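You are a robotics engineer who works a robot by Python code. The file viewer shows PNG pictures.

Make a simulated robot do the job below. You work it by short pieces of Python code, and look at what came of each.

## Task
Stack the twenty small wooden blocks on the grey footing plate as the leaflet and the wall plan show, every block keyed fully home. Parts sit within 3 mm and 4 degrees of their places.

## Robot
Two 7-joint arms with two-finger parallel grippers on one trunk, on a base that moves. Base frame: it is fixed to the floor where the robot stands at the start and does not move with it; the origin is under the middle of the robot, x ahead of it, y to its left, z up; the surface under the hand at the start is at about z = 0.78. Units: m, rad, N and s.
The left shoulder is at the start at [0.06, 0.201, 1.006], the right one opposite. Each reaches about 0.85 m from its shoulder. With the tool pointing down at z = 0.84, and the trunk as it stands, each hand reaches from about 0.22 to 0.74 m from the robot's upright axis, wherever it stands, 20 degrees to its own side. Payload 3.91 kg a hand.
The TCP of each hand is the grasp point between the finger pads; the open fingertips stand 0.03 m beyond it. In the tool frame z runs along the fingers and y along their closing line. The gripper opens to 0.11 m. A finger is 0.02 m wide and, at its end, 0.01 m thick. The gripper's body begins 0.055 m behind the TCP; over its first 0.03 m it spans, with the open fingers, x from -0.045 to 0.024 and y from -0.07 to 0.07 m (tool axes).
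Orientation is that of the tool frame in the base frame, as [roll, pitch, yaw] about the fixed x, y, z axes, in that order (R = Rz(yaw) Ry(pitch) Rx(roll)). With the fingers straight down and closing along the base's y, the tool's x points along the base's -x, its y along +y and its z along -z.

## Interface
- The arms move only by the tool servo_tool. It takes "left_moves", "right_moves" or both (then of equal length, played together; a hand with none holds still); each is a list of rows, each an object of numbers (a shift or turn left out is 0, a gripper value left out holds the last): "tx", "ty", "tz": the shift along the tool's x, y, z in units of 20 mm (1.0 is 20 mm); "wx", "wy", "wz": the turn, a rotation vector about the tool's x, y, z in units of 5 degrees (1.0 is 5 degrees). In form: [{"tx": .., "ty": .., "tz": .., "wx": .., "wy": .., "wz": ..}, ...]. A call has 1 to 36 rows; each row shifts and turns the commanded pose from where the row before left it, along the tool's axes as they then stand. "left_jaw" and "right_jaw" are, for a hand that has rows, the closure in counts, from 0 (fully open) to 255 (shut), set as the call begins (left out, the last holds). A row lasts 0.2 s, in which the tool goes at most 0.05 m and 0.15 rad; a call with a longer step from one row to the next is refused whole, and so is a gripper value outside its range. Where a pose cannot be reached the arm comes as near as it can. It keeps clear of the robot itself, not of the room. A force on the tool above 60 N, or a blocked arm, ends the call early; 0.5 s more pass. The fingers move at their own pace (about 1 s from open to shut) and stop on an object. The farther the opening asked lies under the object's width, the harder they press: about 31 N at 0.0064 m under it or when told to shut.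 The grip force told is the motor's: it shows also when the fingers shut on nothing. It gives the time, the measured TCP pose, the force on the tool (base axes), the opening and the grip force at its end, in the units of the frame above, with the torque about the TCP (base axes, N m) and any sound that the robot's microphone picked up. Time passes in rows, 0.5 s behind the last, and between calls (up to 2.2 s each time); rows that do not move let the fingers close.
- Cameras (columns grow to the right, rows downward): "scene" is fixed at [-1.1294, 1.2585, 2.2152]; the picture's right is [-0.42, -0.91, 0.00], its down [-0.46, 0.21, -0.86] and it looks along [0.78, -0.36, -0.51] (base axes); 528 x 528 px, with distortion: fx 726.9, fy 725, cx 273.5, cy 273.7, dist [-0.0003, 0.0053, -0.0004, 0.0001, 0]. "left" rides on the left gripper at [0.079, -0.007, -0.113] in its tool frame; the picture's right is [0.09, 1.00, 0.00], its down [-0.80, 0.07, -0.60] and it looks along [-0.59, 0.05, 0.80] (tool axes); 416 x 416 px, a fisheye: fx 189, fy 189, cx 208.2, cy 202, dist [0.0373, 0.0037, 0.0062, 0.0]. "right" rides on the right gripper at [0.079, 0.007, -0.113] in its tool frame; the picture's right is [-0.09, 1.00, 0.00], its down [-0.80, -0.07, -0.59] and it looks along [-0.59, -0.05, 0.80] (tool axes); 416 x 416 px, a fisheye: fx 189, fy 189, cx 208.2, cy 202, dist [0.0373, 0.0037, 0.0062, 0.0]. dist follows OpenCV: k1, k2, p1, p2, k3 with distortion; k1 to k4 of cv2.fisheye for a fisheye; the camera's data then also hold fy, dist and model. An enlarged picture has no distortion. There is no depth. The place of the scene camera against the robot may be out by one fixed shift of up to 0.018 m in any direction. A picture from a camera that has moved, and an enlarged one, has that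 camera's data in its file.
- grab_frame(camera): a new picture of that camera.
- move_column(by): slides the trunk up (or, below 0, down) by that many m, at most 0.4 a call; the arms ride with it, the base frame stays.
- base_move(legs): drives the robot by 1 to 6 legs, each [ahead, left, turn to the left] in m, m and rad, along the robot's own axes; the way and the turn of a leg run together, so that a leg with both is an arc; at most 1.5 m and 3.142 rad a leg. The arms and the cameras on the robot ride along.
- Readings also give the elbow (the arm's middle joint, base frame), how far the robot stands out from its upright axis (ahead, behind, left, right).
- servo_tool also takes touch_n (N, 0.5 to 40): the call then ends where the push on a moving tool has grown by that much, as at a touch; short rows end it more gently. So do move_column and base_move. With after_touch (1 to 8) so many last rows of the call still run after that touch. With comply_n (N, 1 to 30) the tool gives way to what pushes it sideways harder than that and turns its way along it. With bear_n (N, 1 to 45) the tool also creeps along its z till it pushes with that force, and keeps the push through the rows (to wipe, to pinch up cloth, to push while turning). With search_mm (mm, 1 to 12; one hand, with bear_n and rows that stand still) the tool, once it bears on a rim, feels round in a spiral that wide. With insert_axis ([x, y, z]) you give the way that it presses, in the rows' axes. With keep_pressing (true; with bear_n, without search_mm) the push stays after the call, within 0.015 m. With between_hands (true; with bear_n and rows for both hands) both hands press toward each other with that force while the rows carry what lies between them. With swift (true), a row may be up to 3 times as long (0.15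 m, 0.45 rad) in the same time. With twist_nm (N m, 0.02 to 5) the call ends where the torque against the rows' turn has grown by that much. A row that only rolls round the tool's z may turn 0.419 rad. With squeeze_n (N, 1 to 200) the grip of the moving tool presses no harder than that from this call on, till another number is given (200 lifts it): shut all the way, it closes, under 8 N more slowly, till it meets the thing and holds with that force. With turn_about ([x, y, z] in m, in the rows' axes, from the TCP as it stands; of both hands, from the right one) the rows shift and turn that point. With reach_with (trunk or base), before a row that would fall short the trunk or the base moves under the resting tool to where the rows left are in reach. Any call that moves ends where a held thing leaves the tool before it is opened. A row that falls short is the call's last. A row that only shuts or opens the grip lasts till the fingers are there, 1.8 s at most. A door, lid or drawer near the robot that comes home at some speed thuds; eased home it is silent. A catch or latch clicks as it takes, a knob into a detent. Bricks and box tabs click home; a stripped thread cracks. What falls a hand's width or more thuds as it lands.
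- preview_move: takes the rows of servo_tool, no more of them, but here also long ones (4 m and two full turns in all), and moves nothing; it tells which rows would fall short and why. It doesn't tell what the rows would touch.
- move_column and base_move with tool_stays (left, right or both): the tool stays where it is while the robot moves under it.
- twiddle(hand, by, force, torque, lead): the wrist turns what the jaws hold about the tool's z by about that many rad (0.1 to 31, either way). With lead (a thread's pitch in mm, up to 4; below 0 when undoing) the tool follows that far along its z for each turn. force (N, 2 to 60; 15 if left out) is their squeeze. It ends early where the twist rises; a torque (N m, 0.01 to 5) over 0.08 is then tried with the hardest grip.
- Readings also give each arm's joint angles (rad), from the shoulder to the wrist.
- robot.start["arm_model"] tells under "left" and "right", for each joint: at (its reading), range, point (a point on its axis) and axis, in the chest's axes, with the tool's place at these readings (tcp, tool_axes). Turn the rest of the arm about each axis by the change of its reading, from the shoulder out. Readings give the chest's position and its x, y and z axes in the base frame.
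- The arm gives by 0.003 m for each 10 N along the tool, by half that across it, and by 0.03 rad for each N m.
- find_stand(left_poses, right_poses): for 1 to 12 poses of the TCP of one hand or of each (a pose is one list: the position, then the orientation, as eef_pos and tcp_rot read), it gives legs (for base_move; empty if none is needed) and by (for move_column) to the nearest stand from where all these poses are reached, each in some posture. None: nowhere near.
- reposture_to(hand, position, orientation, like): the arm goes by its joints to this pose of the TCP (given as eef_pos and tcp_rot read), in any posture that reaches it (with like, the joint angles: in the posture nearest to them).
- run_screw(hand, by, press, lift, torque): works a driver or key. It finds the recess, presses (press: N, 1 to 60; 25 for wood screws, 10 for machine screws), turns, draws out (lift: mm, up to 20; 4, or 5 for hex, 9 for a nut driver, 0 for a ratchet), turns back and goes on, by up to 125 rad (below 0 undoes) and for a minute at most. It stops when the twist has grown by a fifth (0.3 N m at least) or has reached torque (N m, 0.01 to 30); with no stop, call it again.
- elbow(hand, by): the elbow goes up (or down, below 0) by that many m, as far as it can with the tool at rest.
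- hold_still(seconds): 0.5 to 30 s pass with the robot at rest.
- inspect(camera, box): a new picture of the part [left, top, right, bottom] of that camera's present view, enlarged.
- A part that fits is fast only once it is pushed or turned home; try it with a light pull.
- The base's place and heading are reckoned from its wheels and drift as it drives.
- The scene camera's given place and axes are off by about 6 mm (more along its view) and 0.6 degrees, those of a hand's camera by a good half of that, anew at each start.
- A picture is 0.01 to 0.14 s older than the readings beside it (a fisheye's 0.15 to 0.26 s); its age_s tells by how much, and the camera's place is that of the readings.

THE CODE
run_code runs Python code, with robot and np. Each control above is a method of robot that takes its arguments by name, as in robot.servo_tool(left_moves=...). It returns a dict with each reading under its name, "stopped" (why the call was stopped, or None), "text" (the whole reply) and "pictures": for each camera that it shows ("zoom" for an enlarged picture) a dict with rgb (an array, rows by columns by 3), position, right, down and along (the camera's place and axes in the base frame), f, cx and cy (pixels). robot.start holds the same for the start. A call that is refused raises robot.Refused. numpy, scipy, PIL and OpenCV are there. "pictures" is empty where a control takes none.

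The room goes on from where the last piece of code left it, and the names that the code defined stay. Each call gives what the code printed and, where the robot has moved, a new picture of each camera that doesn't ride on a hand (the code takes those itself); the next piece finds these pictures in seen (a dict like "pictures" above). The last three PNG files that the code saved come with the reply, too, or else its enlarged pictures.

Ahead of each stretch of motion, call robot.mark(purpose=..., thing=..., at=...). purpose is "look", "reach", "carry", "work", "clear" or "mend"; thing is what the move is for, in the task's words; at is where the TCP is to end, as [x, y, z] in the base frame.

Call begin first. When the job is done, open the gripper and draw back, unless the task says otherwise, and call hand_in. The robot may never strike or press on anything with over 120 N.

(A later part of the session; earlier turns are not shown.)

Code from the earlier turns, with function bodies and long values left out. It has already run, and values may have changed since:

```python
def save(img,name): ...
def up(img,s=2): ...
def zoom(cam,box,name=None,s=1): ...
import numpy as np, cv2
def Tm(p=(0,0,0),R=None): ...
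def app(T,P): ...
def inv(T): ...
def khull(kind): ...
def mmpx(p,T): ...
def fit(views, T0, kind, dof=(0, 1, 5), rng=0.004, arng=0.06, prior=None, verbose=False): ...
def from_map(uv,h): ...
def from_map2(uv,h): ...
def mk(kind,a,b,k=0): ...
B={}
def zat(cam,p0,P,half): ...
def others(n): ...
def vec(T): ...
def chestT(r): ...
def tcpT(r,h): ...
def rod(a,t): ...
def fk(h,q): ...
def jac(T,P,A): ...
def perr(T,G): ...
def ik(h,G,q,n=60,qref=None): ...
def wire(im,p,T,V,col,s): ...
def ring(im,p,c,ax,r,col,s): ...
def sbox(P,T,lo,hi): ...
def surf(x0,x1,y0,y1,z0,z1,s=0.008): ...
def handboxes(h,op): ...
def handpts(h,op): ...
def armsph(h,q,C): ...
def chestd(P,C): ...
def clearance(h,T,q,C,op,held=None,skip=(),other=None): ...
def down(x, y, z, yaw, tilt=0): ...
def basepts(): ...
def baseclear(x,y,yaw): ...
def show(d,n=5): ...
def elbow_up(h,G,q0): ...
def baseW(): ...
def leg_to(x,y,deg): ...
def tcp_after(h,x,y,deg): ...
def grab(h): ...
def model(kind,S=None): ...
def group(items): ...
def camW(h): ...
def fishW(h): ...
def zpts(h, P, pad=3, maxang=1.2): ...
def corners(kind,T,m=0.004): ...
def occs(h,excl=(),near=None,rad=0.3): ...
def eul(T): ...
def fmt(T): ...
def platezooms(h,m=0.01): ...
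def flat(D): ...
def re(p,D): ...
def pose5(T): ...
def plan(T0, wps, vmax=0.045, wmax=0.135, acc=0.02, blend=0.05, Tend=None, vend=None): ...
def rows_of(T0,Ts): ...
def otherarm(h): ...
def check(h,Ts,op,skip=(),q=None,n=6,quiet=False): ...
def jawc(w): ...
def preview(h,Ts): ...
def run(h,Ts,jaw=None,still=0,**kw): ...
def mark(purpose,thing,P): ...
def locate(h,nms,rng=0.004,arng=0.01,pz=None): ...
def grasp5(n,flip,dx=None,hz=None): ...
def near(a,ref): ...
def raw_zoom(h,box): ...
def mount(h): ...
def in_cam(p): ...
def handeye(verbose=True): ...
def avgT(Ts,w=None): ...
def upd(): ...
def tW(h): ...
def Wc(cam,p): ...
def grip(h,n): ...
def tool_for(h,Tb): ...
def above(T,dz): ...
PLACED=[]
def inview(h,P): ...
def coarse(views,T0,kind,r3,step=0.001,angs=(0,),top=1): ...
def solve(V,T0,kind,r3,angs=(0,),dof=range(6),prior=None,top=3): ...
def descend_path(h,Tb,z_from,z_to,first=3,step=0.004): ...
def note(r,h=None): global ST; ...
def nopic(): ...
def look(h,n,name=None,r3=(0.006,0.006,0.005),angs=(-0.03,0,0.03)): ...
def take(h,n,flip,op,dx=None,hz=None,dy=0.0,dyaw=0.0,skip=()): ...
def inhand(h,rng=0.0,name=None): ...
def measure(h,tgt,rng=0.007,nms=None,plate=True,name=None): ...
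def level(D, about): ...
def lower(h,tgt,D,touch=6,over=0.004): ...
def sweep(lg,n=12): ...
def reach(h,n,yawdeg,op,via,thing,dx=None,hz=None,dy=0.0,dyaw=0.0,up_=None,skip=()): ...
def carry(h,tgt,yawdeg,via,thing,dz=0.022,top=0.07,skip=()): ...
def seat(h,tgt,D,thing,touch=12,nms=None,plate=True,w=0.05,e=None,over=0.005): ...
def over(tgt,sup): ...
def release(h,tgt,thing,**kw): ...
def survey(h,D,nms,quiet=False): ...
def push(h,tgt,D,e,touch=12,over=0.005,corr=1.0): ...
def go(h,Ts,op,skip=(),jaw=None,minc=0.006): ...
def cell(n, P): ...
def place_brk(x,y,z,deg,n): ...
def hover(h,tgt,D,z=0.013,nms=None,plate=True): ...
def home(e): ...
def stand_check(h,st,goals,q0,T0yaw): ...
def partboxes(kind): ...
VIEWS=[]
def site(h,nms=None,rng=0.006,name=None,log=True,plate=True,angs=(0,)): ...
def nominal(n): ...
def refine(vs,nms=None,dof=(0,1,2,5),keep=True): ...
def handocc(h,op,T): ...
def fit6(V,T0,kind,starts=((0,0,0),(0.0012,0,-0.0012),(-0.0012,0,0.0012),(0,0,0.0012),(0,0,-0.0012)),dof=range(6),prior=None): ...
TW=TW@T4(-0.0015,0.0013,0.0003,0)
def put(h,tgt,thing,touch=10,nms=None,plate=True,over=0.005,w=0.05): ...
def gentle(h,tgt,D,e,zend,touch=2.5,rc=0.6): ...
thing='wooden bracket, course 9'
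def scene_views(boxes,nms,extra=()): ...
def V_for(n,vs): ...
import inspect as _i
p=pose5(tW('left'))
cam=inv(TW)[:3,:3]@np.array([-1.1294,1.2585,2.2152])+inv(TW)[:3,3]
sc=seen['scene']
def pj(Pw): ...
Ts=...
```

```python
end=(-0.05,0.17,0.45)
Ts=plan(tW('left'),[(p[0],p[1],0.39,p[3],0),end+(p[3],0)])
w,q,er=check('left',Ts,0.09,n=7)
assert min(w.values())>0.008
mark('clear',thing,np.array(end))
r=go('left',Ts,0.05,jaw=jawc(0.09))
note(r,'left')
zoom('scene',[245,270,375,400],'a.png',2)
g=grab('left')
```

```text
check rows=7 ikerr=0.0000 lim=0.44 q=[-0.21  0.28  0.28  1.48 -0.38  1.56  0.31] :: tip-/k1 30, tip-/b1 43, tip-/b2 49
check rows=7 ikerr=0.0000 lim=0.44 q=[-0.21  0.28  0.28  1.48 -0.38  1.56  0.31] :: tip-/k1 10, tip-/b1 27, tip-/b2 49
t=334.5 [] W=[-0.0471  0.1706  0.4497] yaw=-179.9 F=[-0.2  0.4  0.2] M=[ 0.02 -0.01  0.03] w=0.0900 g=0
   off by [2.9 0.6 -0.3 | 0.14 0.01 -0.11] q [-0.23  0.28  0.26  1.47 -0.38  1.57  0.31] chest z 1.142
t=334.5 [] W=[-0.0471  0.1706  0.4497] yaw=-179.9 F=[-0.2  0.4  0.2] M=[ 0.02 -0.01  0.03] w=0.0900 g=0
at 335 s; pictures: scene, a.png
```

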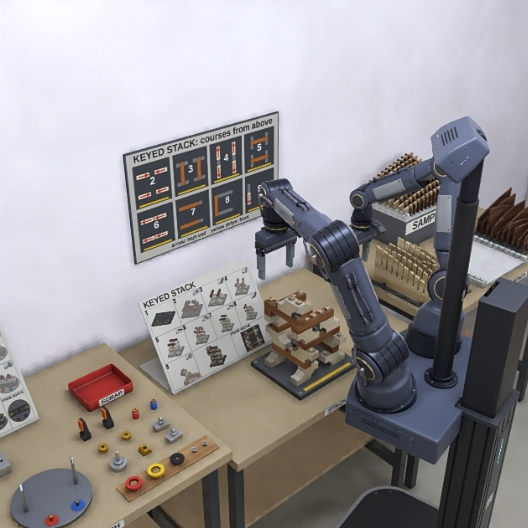

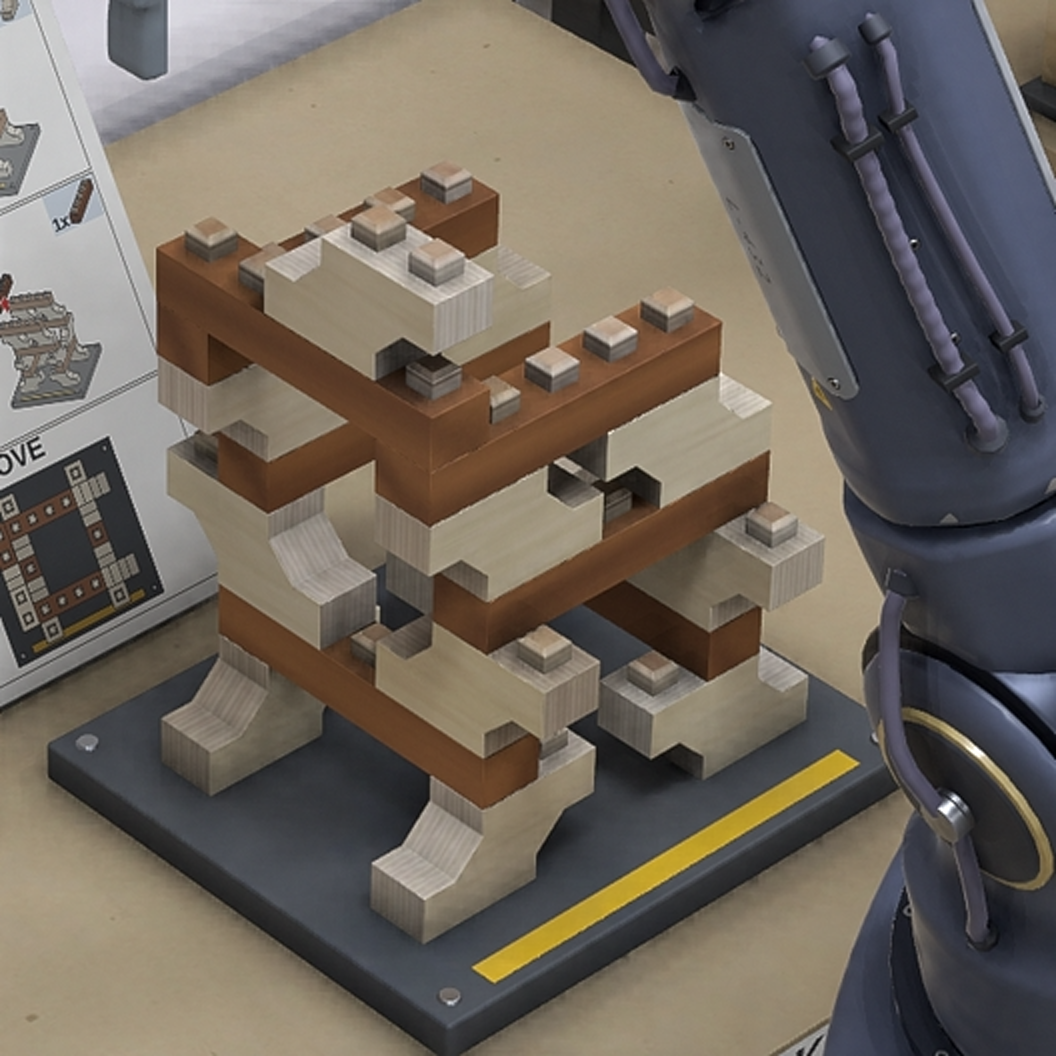

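```python
zoom('scene',[118,105,288,275],'a.png',3)
zoom('scene',[135,255,280,400],'b.png',3)
for n in PLACED:
    print(n,B[n]['kind'],fmt(B[n]['T']), 'tgt',fmt(B[n]['tgt']) if 'tgt' in B[n] else None)
print(len(PLACED))
```

```text
k11 brk [60.2 -59.8 -0.0 | 0.00 0.00 90.20] tgt [60.0 -60.0 0.0 | 0.00 0.00 90.00]
k13 brk [-59.8 -60.0 0.3 | 0.00 0.00 90.01] tgt [-60.0 -60.0 0.0 | 0.00 0.00 90.00]
k10 brk [60.3 60.1 -0.1 | 0.00 0.00 -90.02] tgt [60.0 60.0 0.0 | 0.00 0.00 -90.00]
k8 brk [-59.9 59.6 0.4 | 0.00 0.00 -90.13] tgt [-60.0 60.0 0.0 | 0.00 0.00 -90.00]
b7 beam [-0.1 -59.7 48.0 | 0.00 0.00 -179.67] tgt [0.2 -59.8 47.5 | 0.00 0.00 -179.89]
b6 beam [0.3 59.7 47.9 | 0.00 0.00 180.00] tgt [0.1 59.8 48.0 | 0.00 0.00 -179.93]
k12 brk [60.5 60.1 72.0 | 0.00 0.00 -0.02] tgt [60.3 59.8 71.7 | 0.00 0.00 0.03]
k9 brk [59.6 -59.4 72.0 | 0.00 0.00 -0.01] tgt [60.2 -59.6 71.9 | 0.00 0.00 0.12]
k7 brk [-59.4 60.2 71.7 | 0.00 0.00 179.82] tgt [-59.7 59.8 71.7 | 0.00 0.00 -179.97]
k3 brk [-60.0 -59.8 71.6 | 0.00 0.00 179.83] tgt [-59.8 -59.9 71.9 | 0.00 0.00 -179.88]
b5 beam [60.1 0.3 119.7 | 0.00 0.00 89.61] tgt [60.4 0.4 119.7 | 0.00 0.00 89.69]
b3 beam [-59.8 0.3 119.6 | 0.00 0.00 89.86] tgt [-60.1 0.1 119.6 | 0.00 0.00 89.98]
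k2 brk [60.4 60.4 143.6 | 0.00 0.00 89.50] tgt [60.8 60.3 143.9 | 0.00 0.00 89.52]
k4 brk [-60.2 60.9 143.5 | 0.00 0.00 89.87] tgt [-59.2 60.3 143.6 | 0.00 0.00 89.72]
k6 brk [59.9 -29.3 143.5 | 0.00 0.00 89.48] tgt [60.1 -29.7 143.5 | 0.00 0.00 89.87]
k5 brk [-59.8 -29.4 143.5 | 0.00 0.00 89.63] tgt [-59.7 -29.7 143.6 | 0.00 0.00 89.72]
b4 beam [60.4 30.8 191.6 | 0.00 0.00 89.49] tgt [60.2 30.3 191.2 | 0.00 0.00 89.57]
b2 beam [-59.5 30.8 191.5 | 0.00 0.00 -90.06] tgt [-59.9 30.7 191.3 | 0.00 0.00 -89.78]
b1 beam [1.0 91.1 215.8 | 0.00 0.00 -0.09] tgt [0.7 90.9 215.7 | 0.00 0.00 -0.15]
k1 brk [-29.3 90.7 239.5 | 0.00 0.00 179.83] tgt [-29.0 91.1 239.5 | 0.00 0.00 179.91]
20
at 335 s; pictures: a.png, b.png
```

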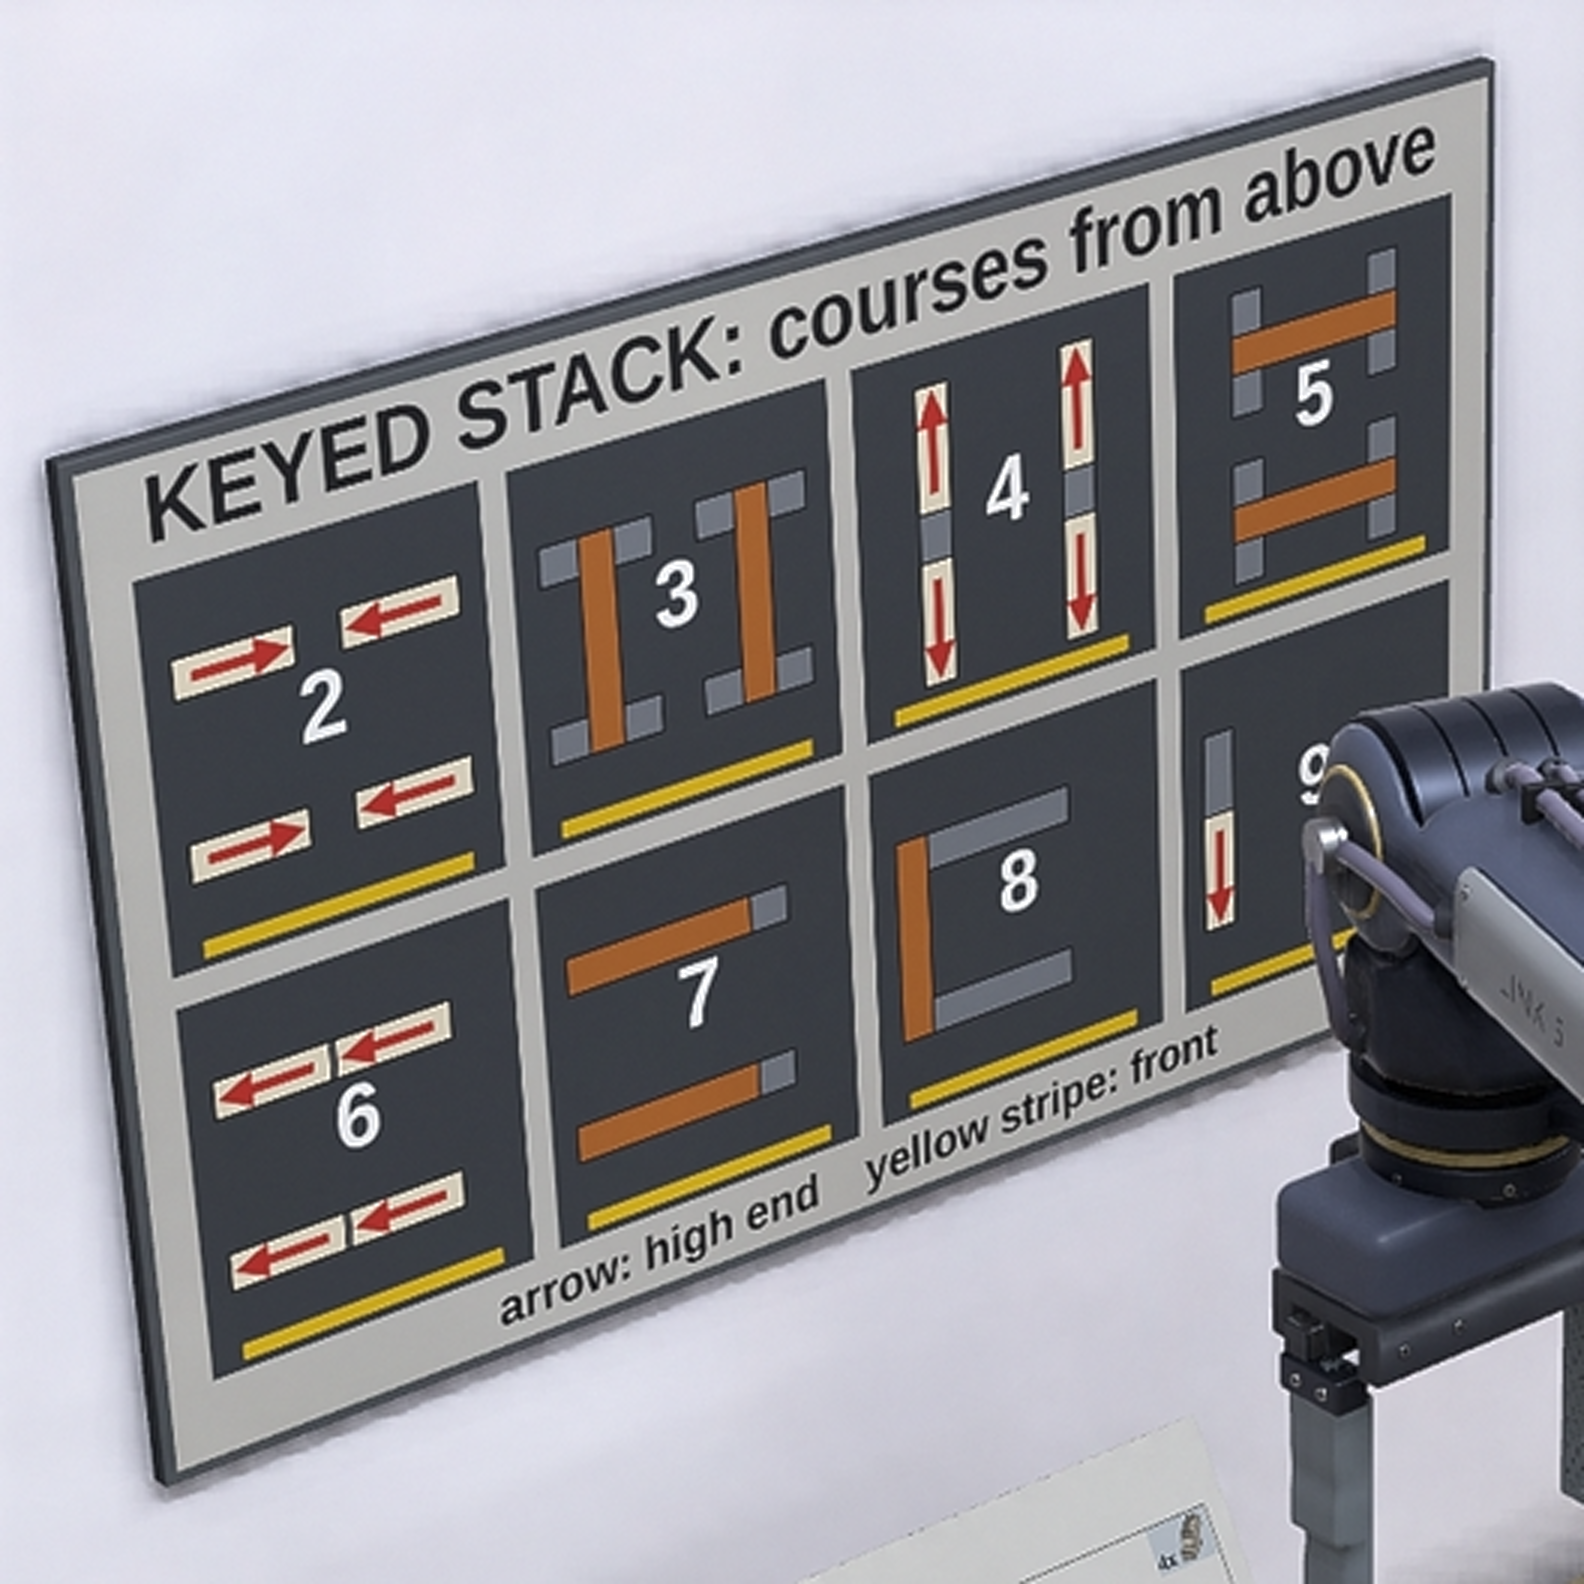

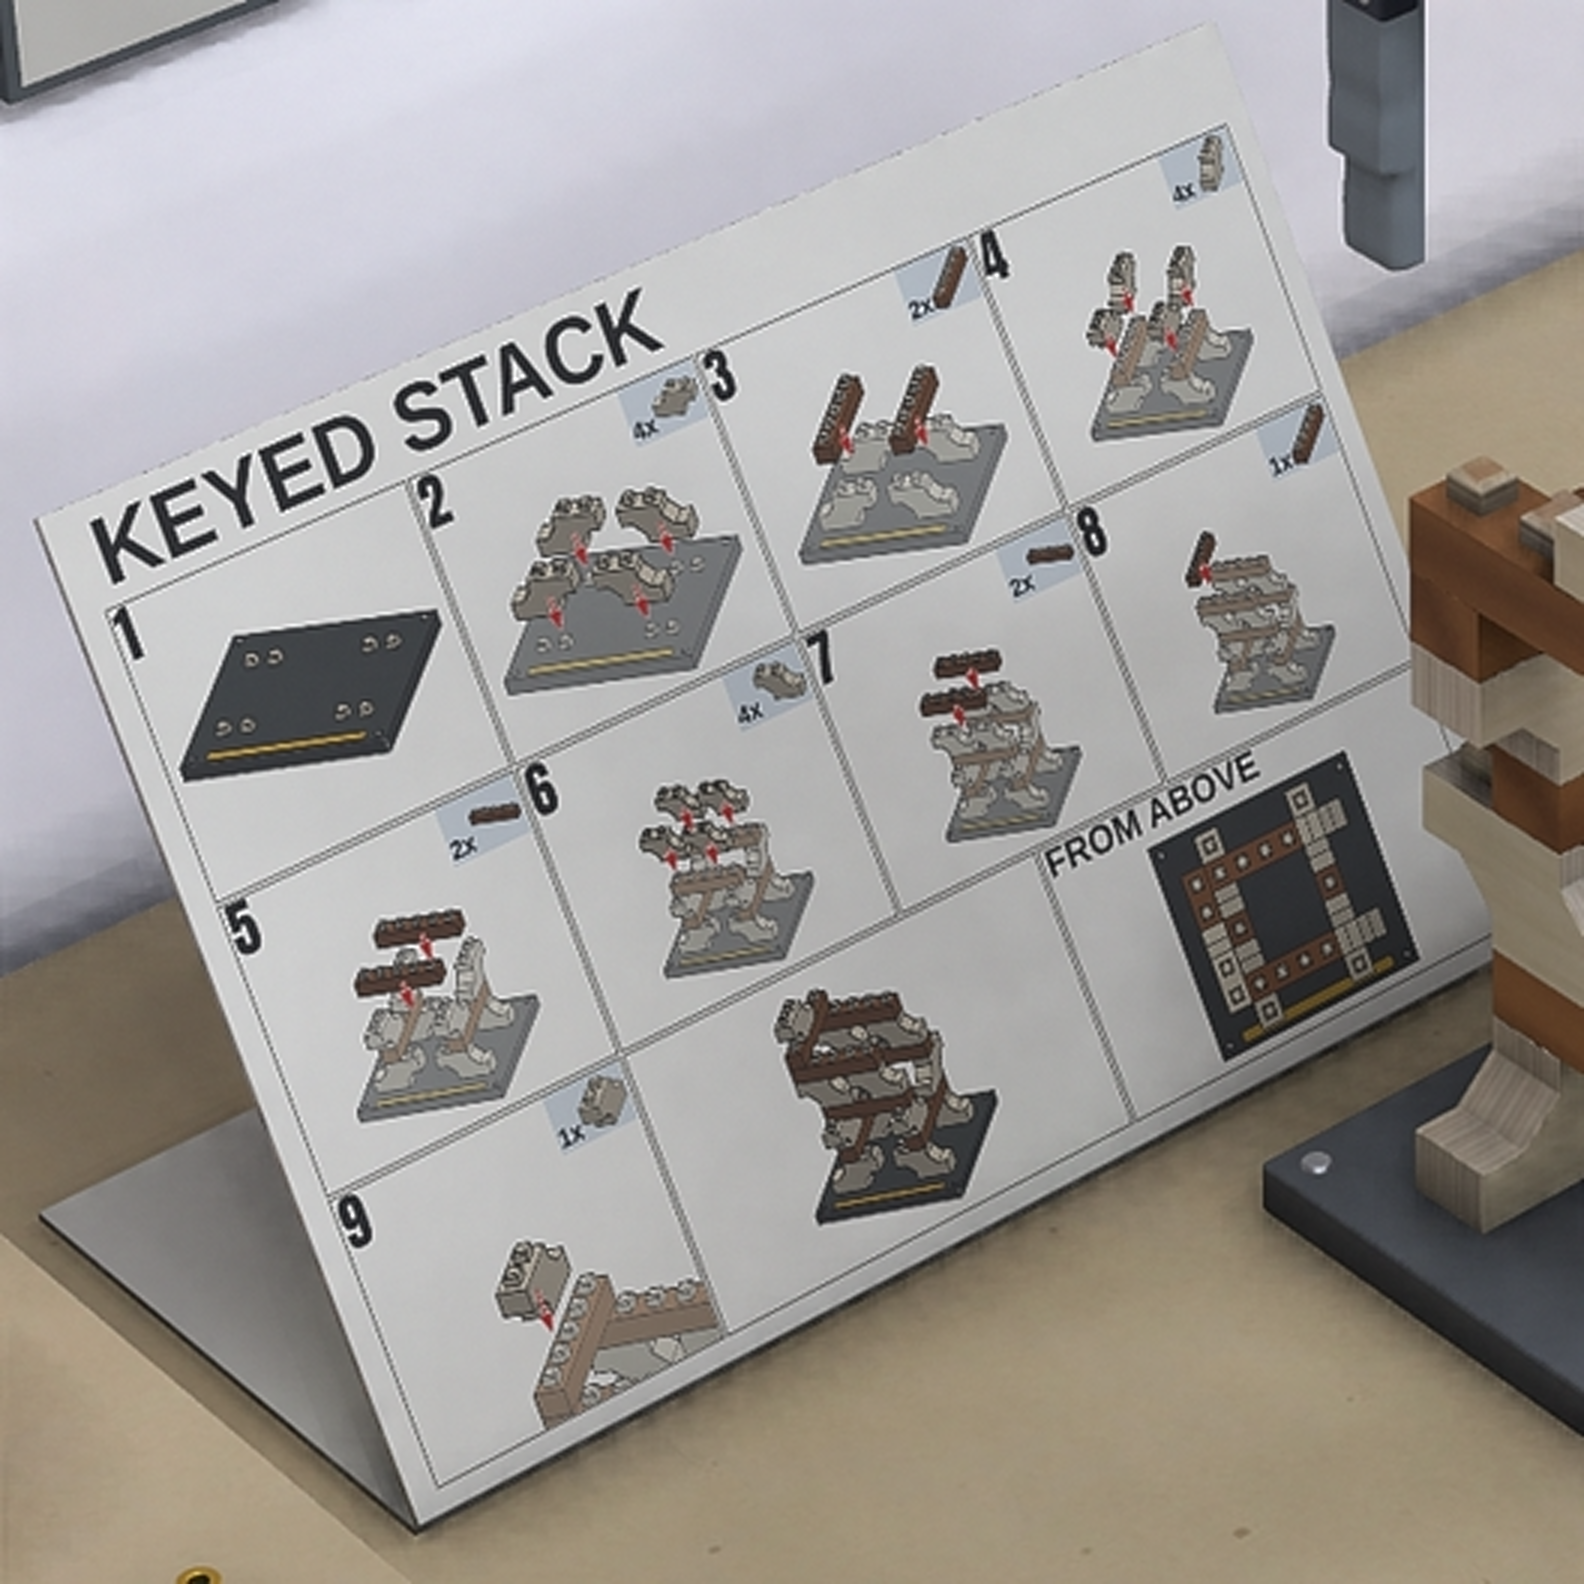

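```python
vs=[]
for h in('left','right'):
    try:
        Dh=site(h,rng=0.008,log=False); vs.append(VIEWS[-1])
    except Exception as ex: print(h,ex)
vs.append(scene_views([[250,285,338,373],[275,285,363,373],[250,315,338,403],[275,315,363,403]],['plate']+PLACED))
for n in PLACED:
    V=[]
    for v in vs:
        oc=v['occ']+[(B[m]['T'],khull(B[m]['kind'])) for m in PLACED if m!=n]; V+=[(pp,oc) for pp in v['pz']]
    T,info=fit(V,B[n]['T'],B[n]['kind'],dof=(0,1,2,3,4,5),rng=0,prior=[0.002]*3+[0.02]*3)
    print(n,fmt(Tm(T[:3,3]-nominal(n)[:3,3],T[:3,:3]@nominal(n)[:3,:3].T)),info['n'],info['frac'],(info['sd']*1000).round(1))
a=robot.start['pictures']['scene']['rgb']; b=robot.grab_frame(camera='scene')['pictures']['scene']['rgb']
save(up(np.hstack([a,b]),1.6),'a.png')
l=robot.grab_frame(camera='left')['pictures']['left']['rgb']; rr=robot.grab_frame(camera='right')['pictures']['right']['rgb']
save(up(np.hstack([l,rr]),2),'b.png')
```

```text
site [1.9 -1.4 -0.0 | -0.23 0.17 -0.04] {'n': 67096, 'rms': 0.32, 'frac': 0.78} 26
site [2.2 -1.6 0.1 | -0.09 0.18 -0.14] {'n': 43856, 'rms': 0.35, 'frac': 0.8} 22
scene [-2.7 3.0 3.7 | 0.00 0.00 -0.09] {'n': 19771, 'rms': 0.42, 'frac': 0.76, 'sd': array([0.0002, 0.0002, 0.0002, 0.0003])}
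k11 [0.3 0.3 -0.1 | 0.10 -0.43 0.05] 5046 0.88 [0.1 0.1 0.1 1.8 2.3 1.5]
k13 [0.2 -0.2 -0.1 | -0.16 -0.11 0.19] 5169 0.82 [0.1 0.  0.1 1.5 1.8 1.1]
k10 [0.2 -0.0 -0.0 | 0.00 -0.43 0.24] 4936 0.82 [0.1 0.1 0.1 2.  2.  1.7]
k8 [0.0 -0.2 0.1 | -0.03 0.01 0.08] 3503 0.79 [0.1 0.1 0.1 2.6 2.9 1.5]
b7 [-0.2 0.2 -0.1 | -0.29 -0.01 0.19] 9096 0.87 [0.  0.  0.  1.6 1.  0.5]
b6 [0.2 -0.3 0.2 | -0.72 0.07 -0.10] 5589 0.78 [0.1 0.1 0.  2.3 1.  0.7]
k12 [0.5 0.0 -0.3 | 0.22 0.15 -0.28] 4161 0.9 [0.1 0.1 0.1 2.6 1.9 1.9]
k9 [-0.6 0.6 -0.4 | -0.09 0.05 0.02] 6295 0.84 [0.  0.1 0.1 1.7 1.7 1.2]
k7 [0.5 0.2 -0.2 | 0.07 -0.08 -0.17] 6306 0.84 [0.  0.1 0.  1.8 0.9 1.3]
k3 [0.1 0.2 -0.4 | -0.12 -0.12 0.07] 7817 0.84 [0.  0.1 0.  1.7 0.9 1.2]
b5 [0.0 0.4 -0.0 | -0.07 -0.07 -0.40] 6082 0.87 [0.1 0.  0.1 1.5 1.3 0.6]
b3 [0.1 0.3 -0.0 | -0.14 0.62 -0.14] 5465 0.87 [0.1 0.  0.1 1.8 1.4 0.5]
k2 [0.3 0.4 -0.4 | -0.05 0.75 -0.28] 3575 0.88 [0.1 0.1 0.1 1.9 1.7 1.1]
k4 [0.2 1.0 -0.0 | 0.22 0.51 0.09] 4667 0.96 [0.1 0.  0.1 1.  1.3 0.8]
k6 [-0.4 0.6 -0.2 | 0.14 0.48 -0.40] 5261 0.86 [0.1 0.  0.1 1.2 1.8 1. ]
k5 [0.2 0.6 -0.4 | -0.00 0.33 -0.17] 6318 0.82 [0.1 0.  0.1 1.1 1.7 0.7]
b4 [0.4 0.8 -0.2 | 0.12 -0.43 -0.50] 8495 0.86 [0.  0.  0.  1.4 0.8 0.6]
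b2 [0.6 0.9 -0.3 | 0.13 -0.25 -0.08] 15534 0.86 [0.  0.  0.  0.8 0.7 0.3]
b1 [0.6 1.1 -0.1 | 0.48 -0.14 -0.09] 5662 0.77 [0.  0.  0.  1.8 0.9 0.5]
k1 [0.7 1.0 -0.3 | 0.22 -0.19 -0.26] 8028 0.84 [0.  0.  0.1 0.9 0.8 0.7]
at 335 s; pictures: a.png, b.png
```

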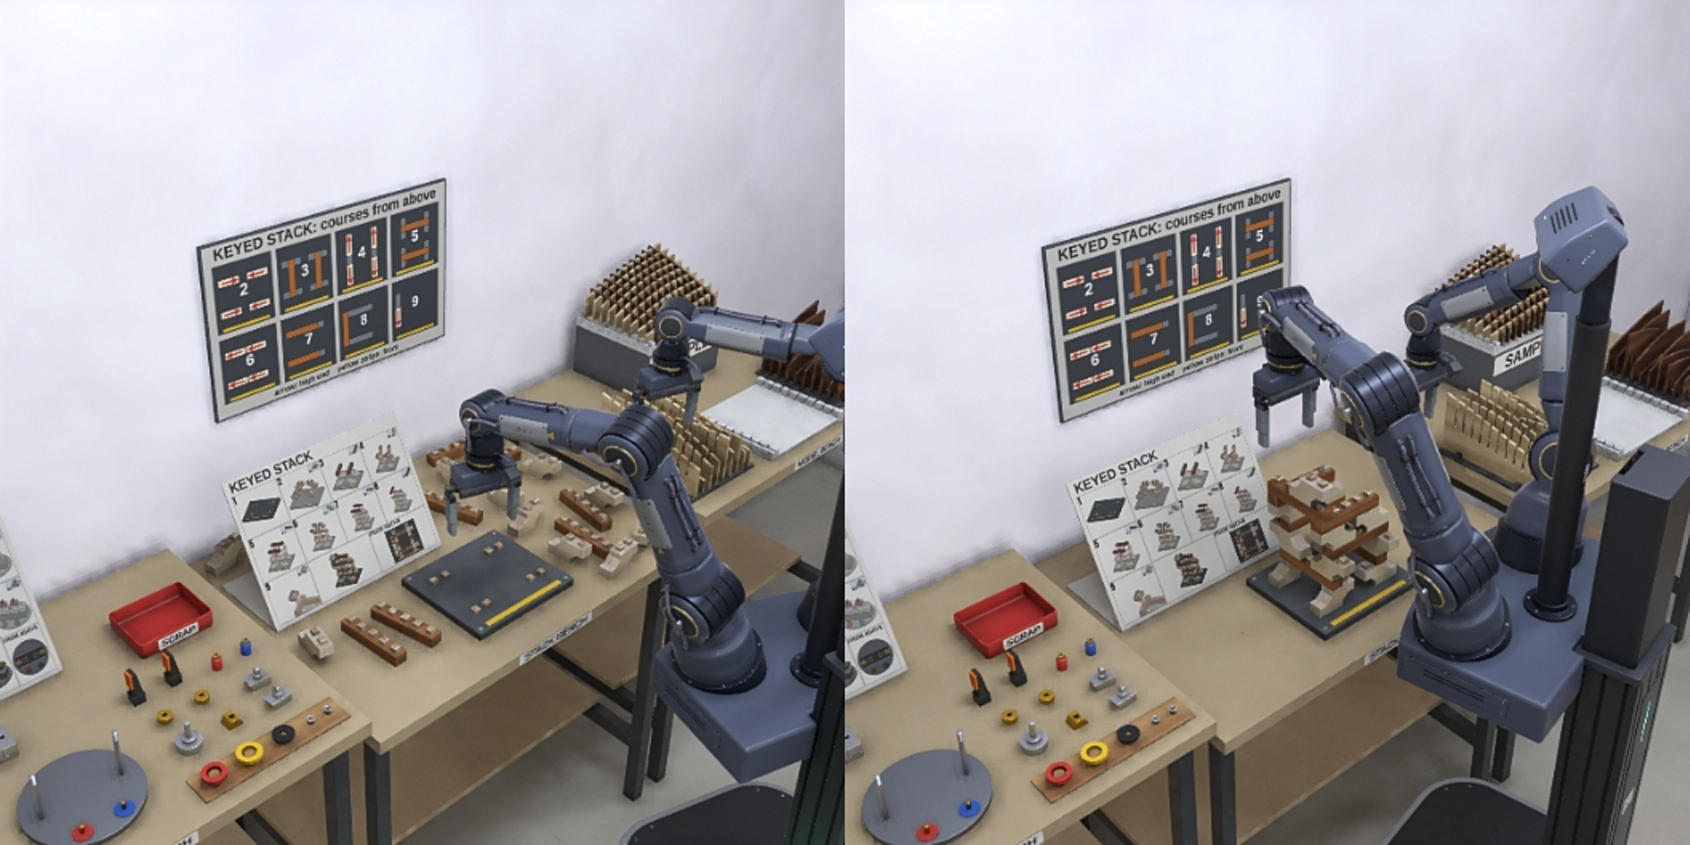

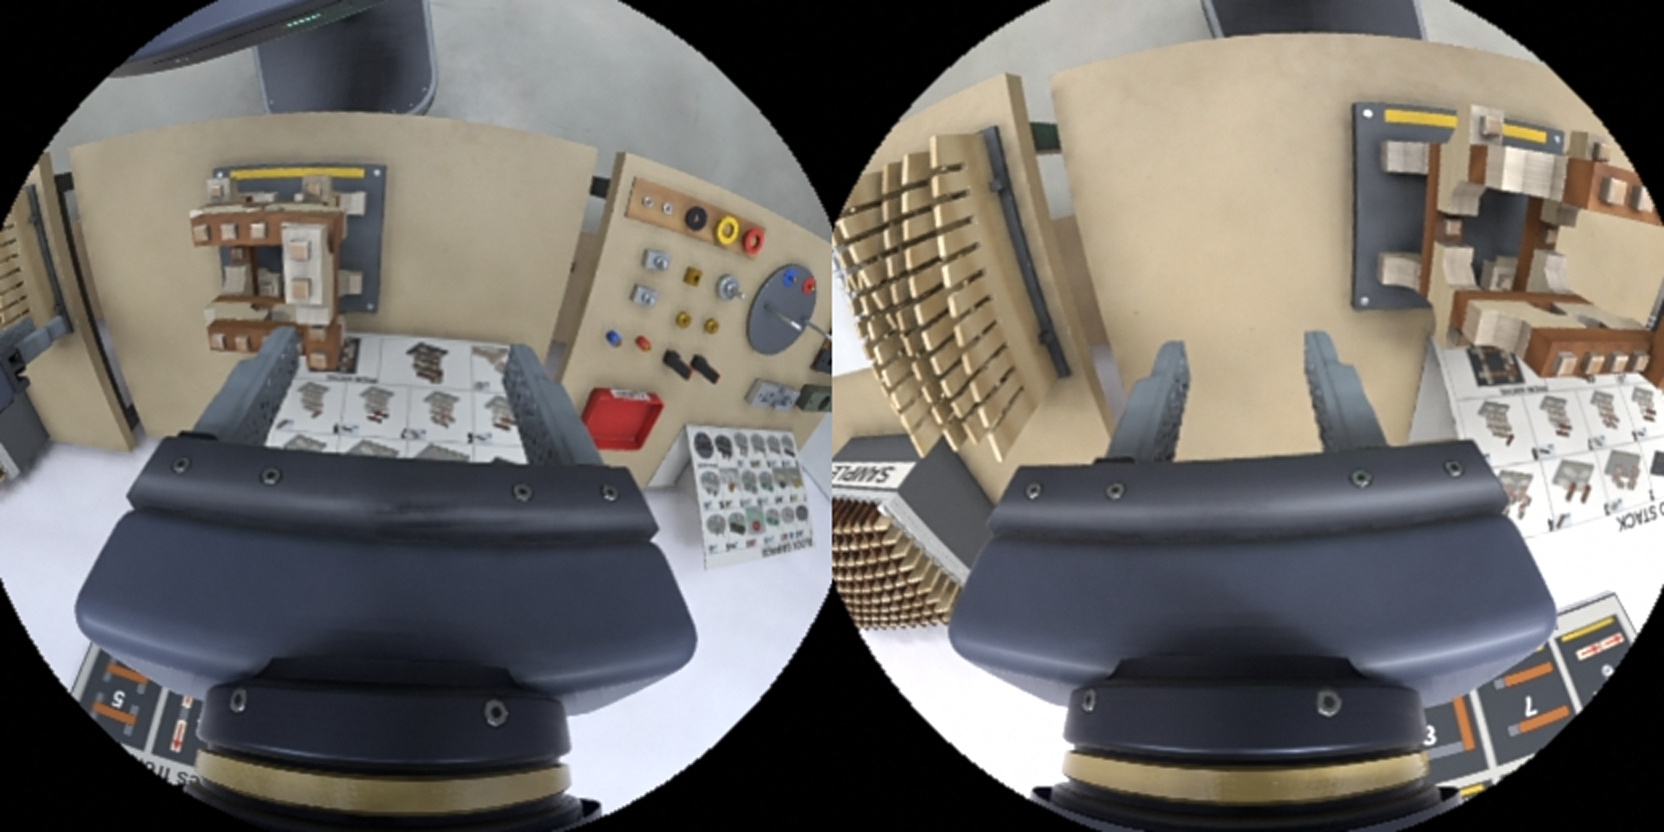

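Request:
hand_in()

```text
Handed in.
```

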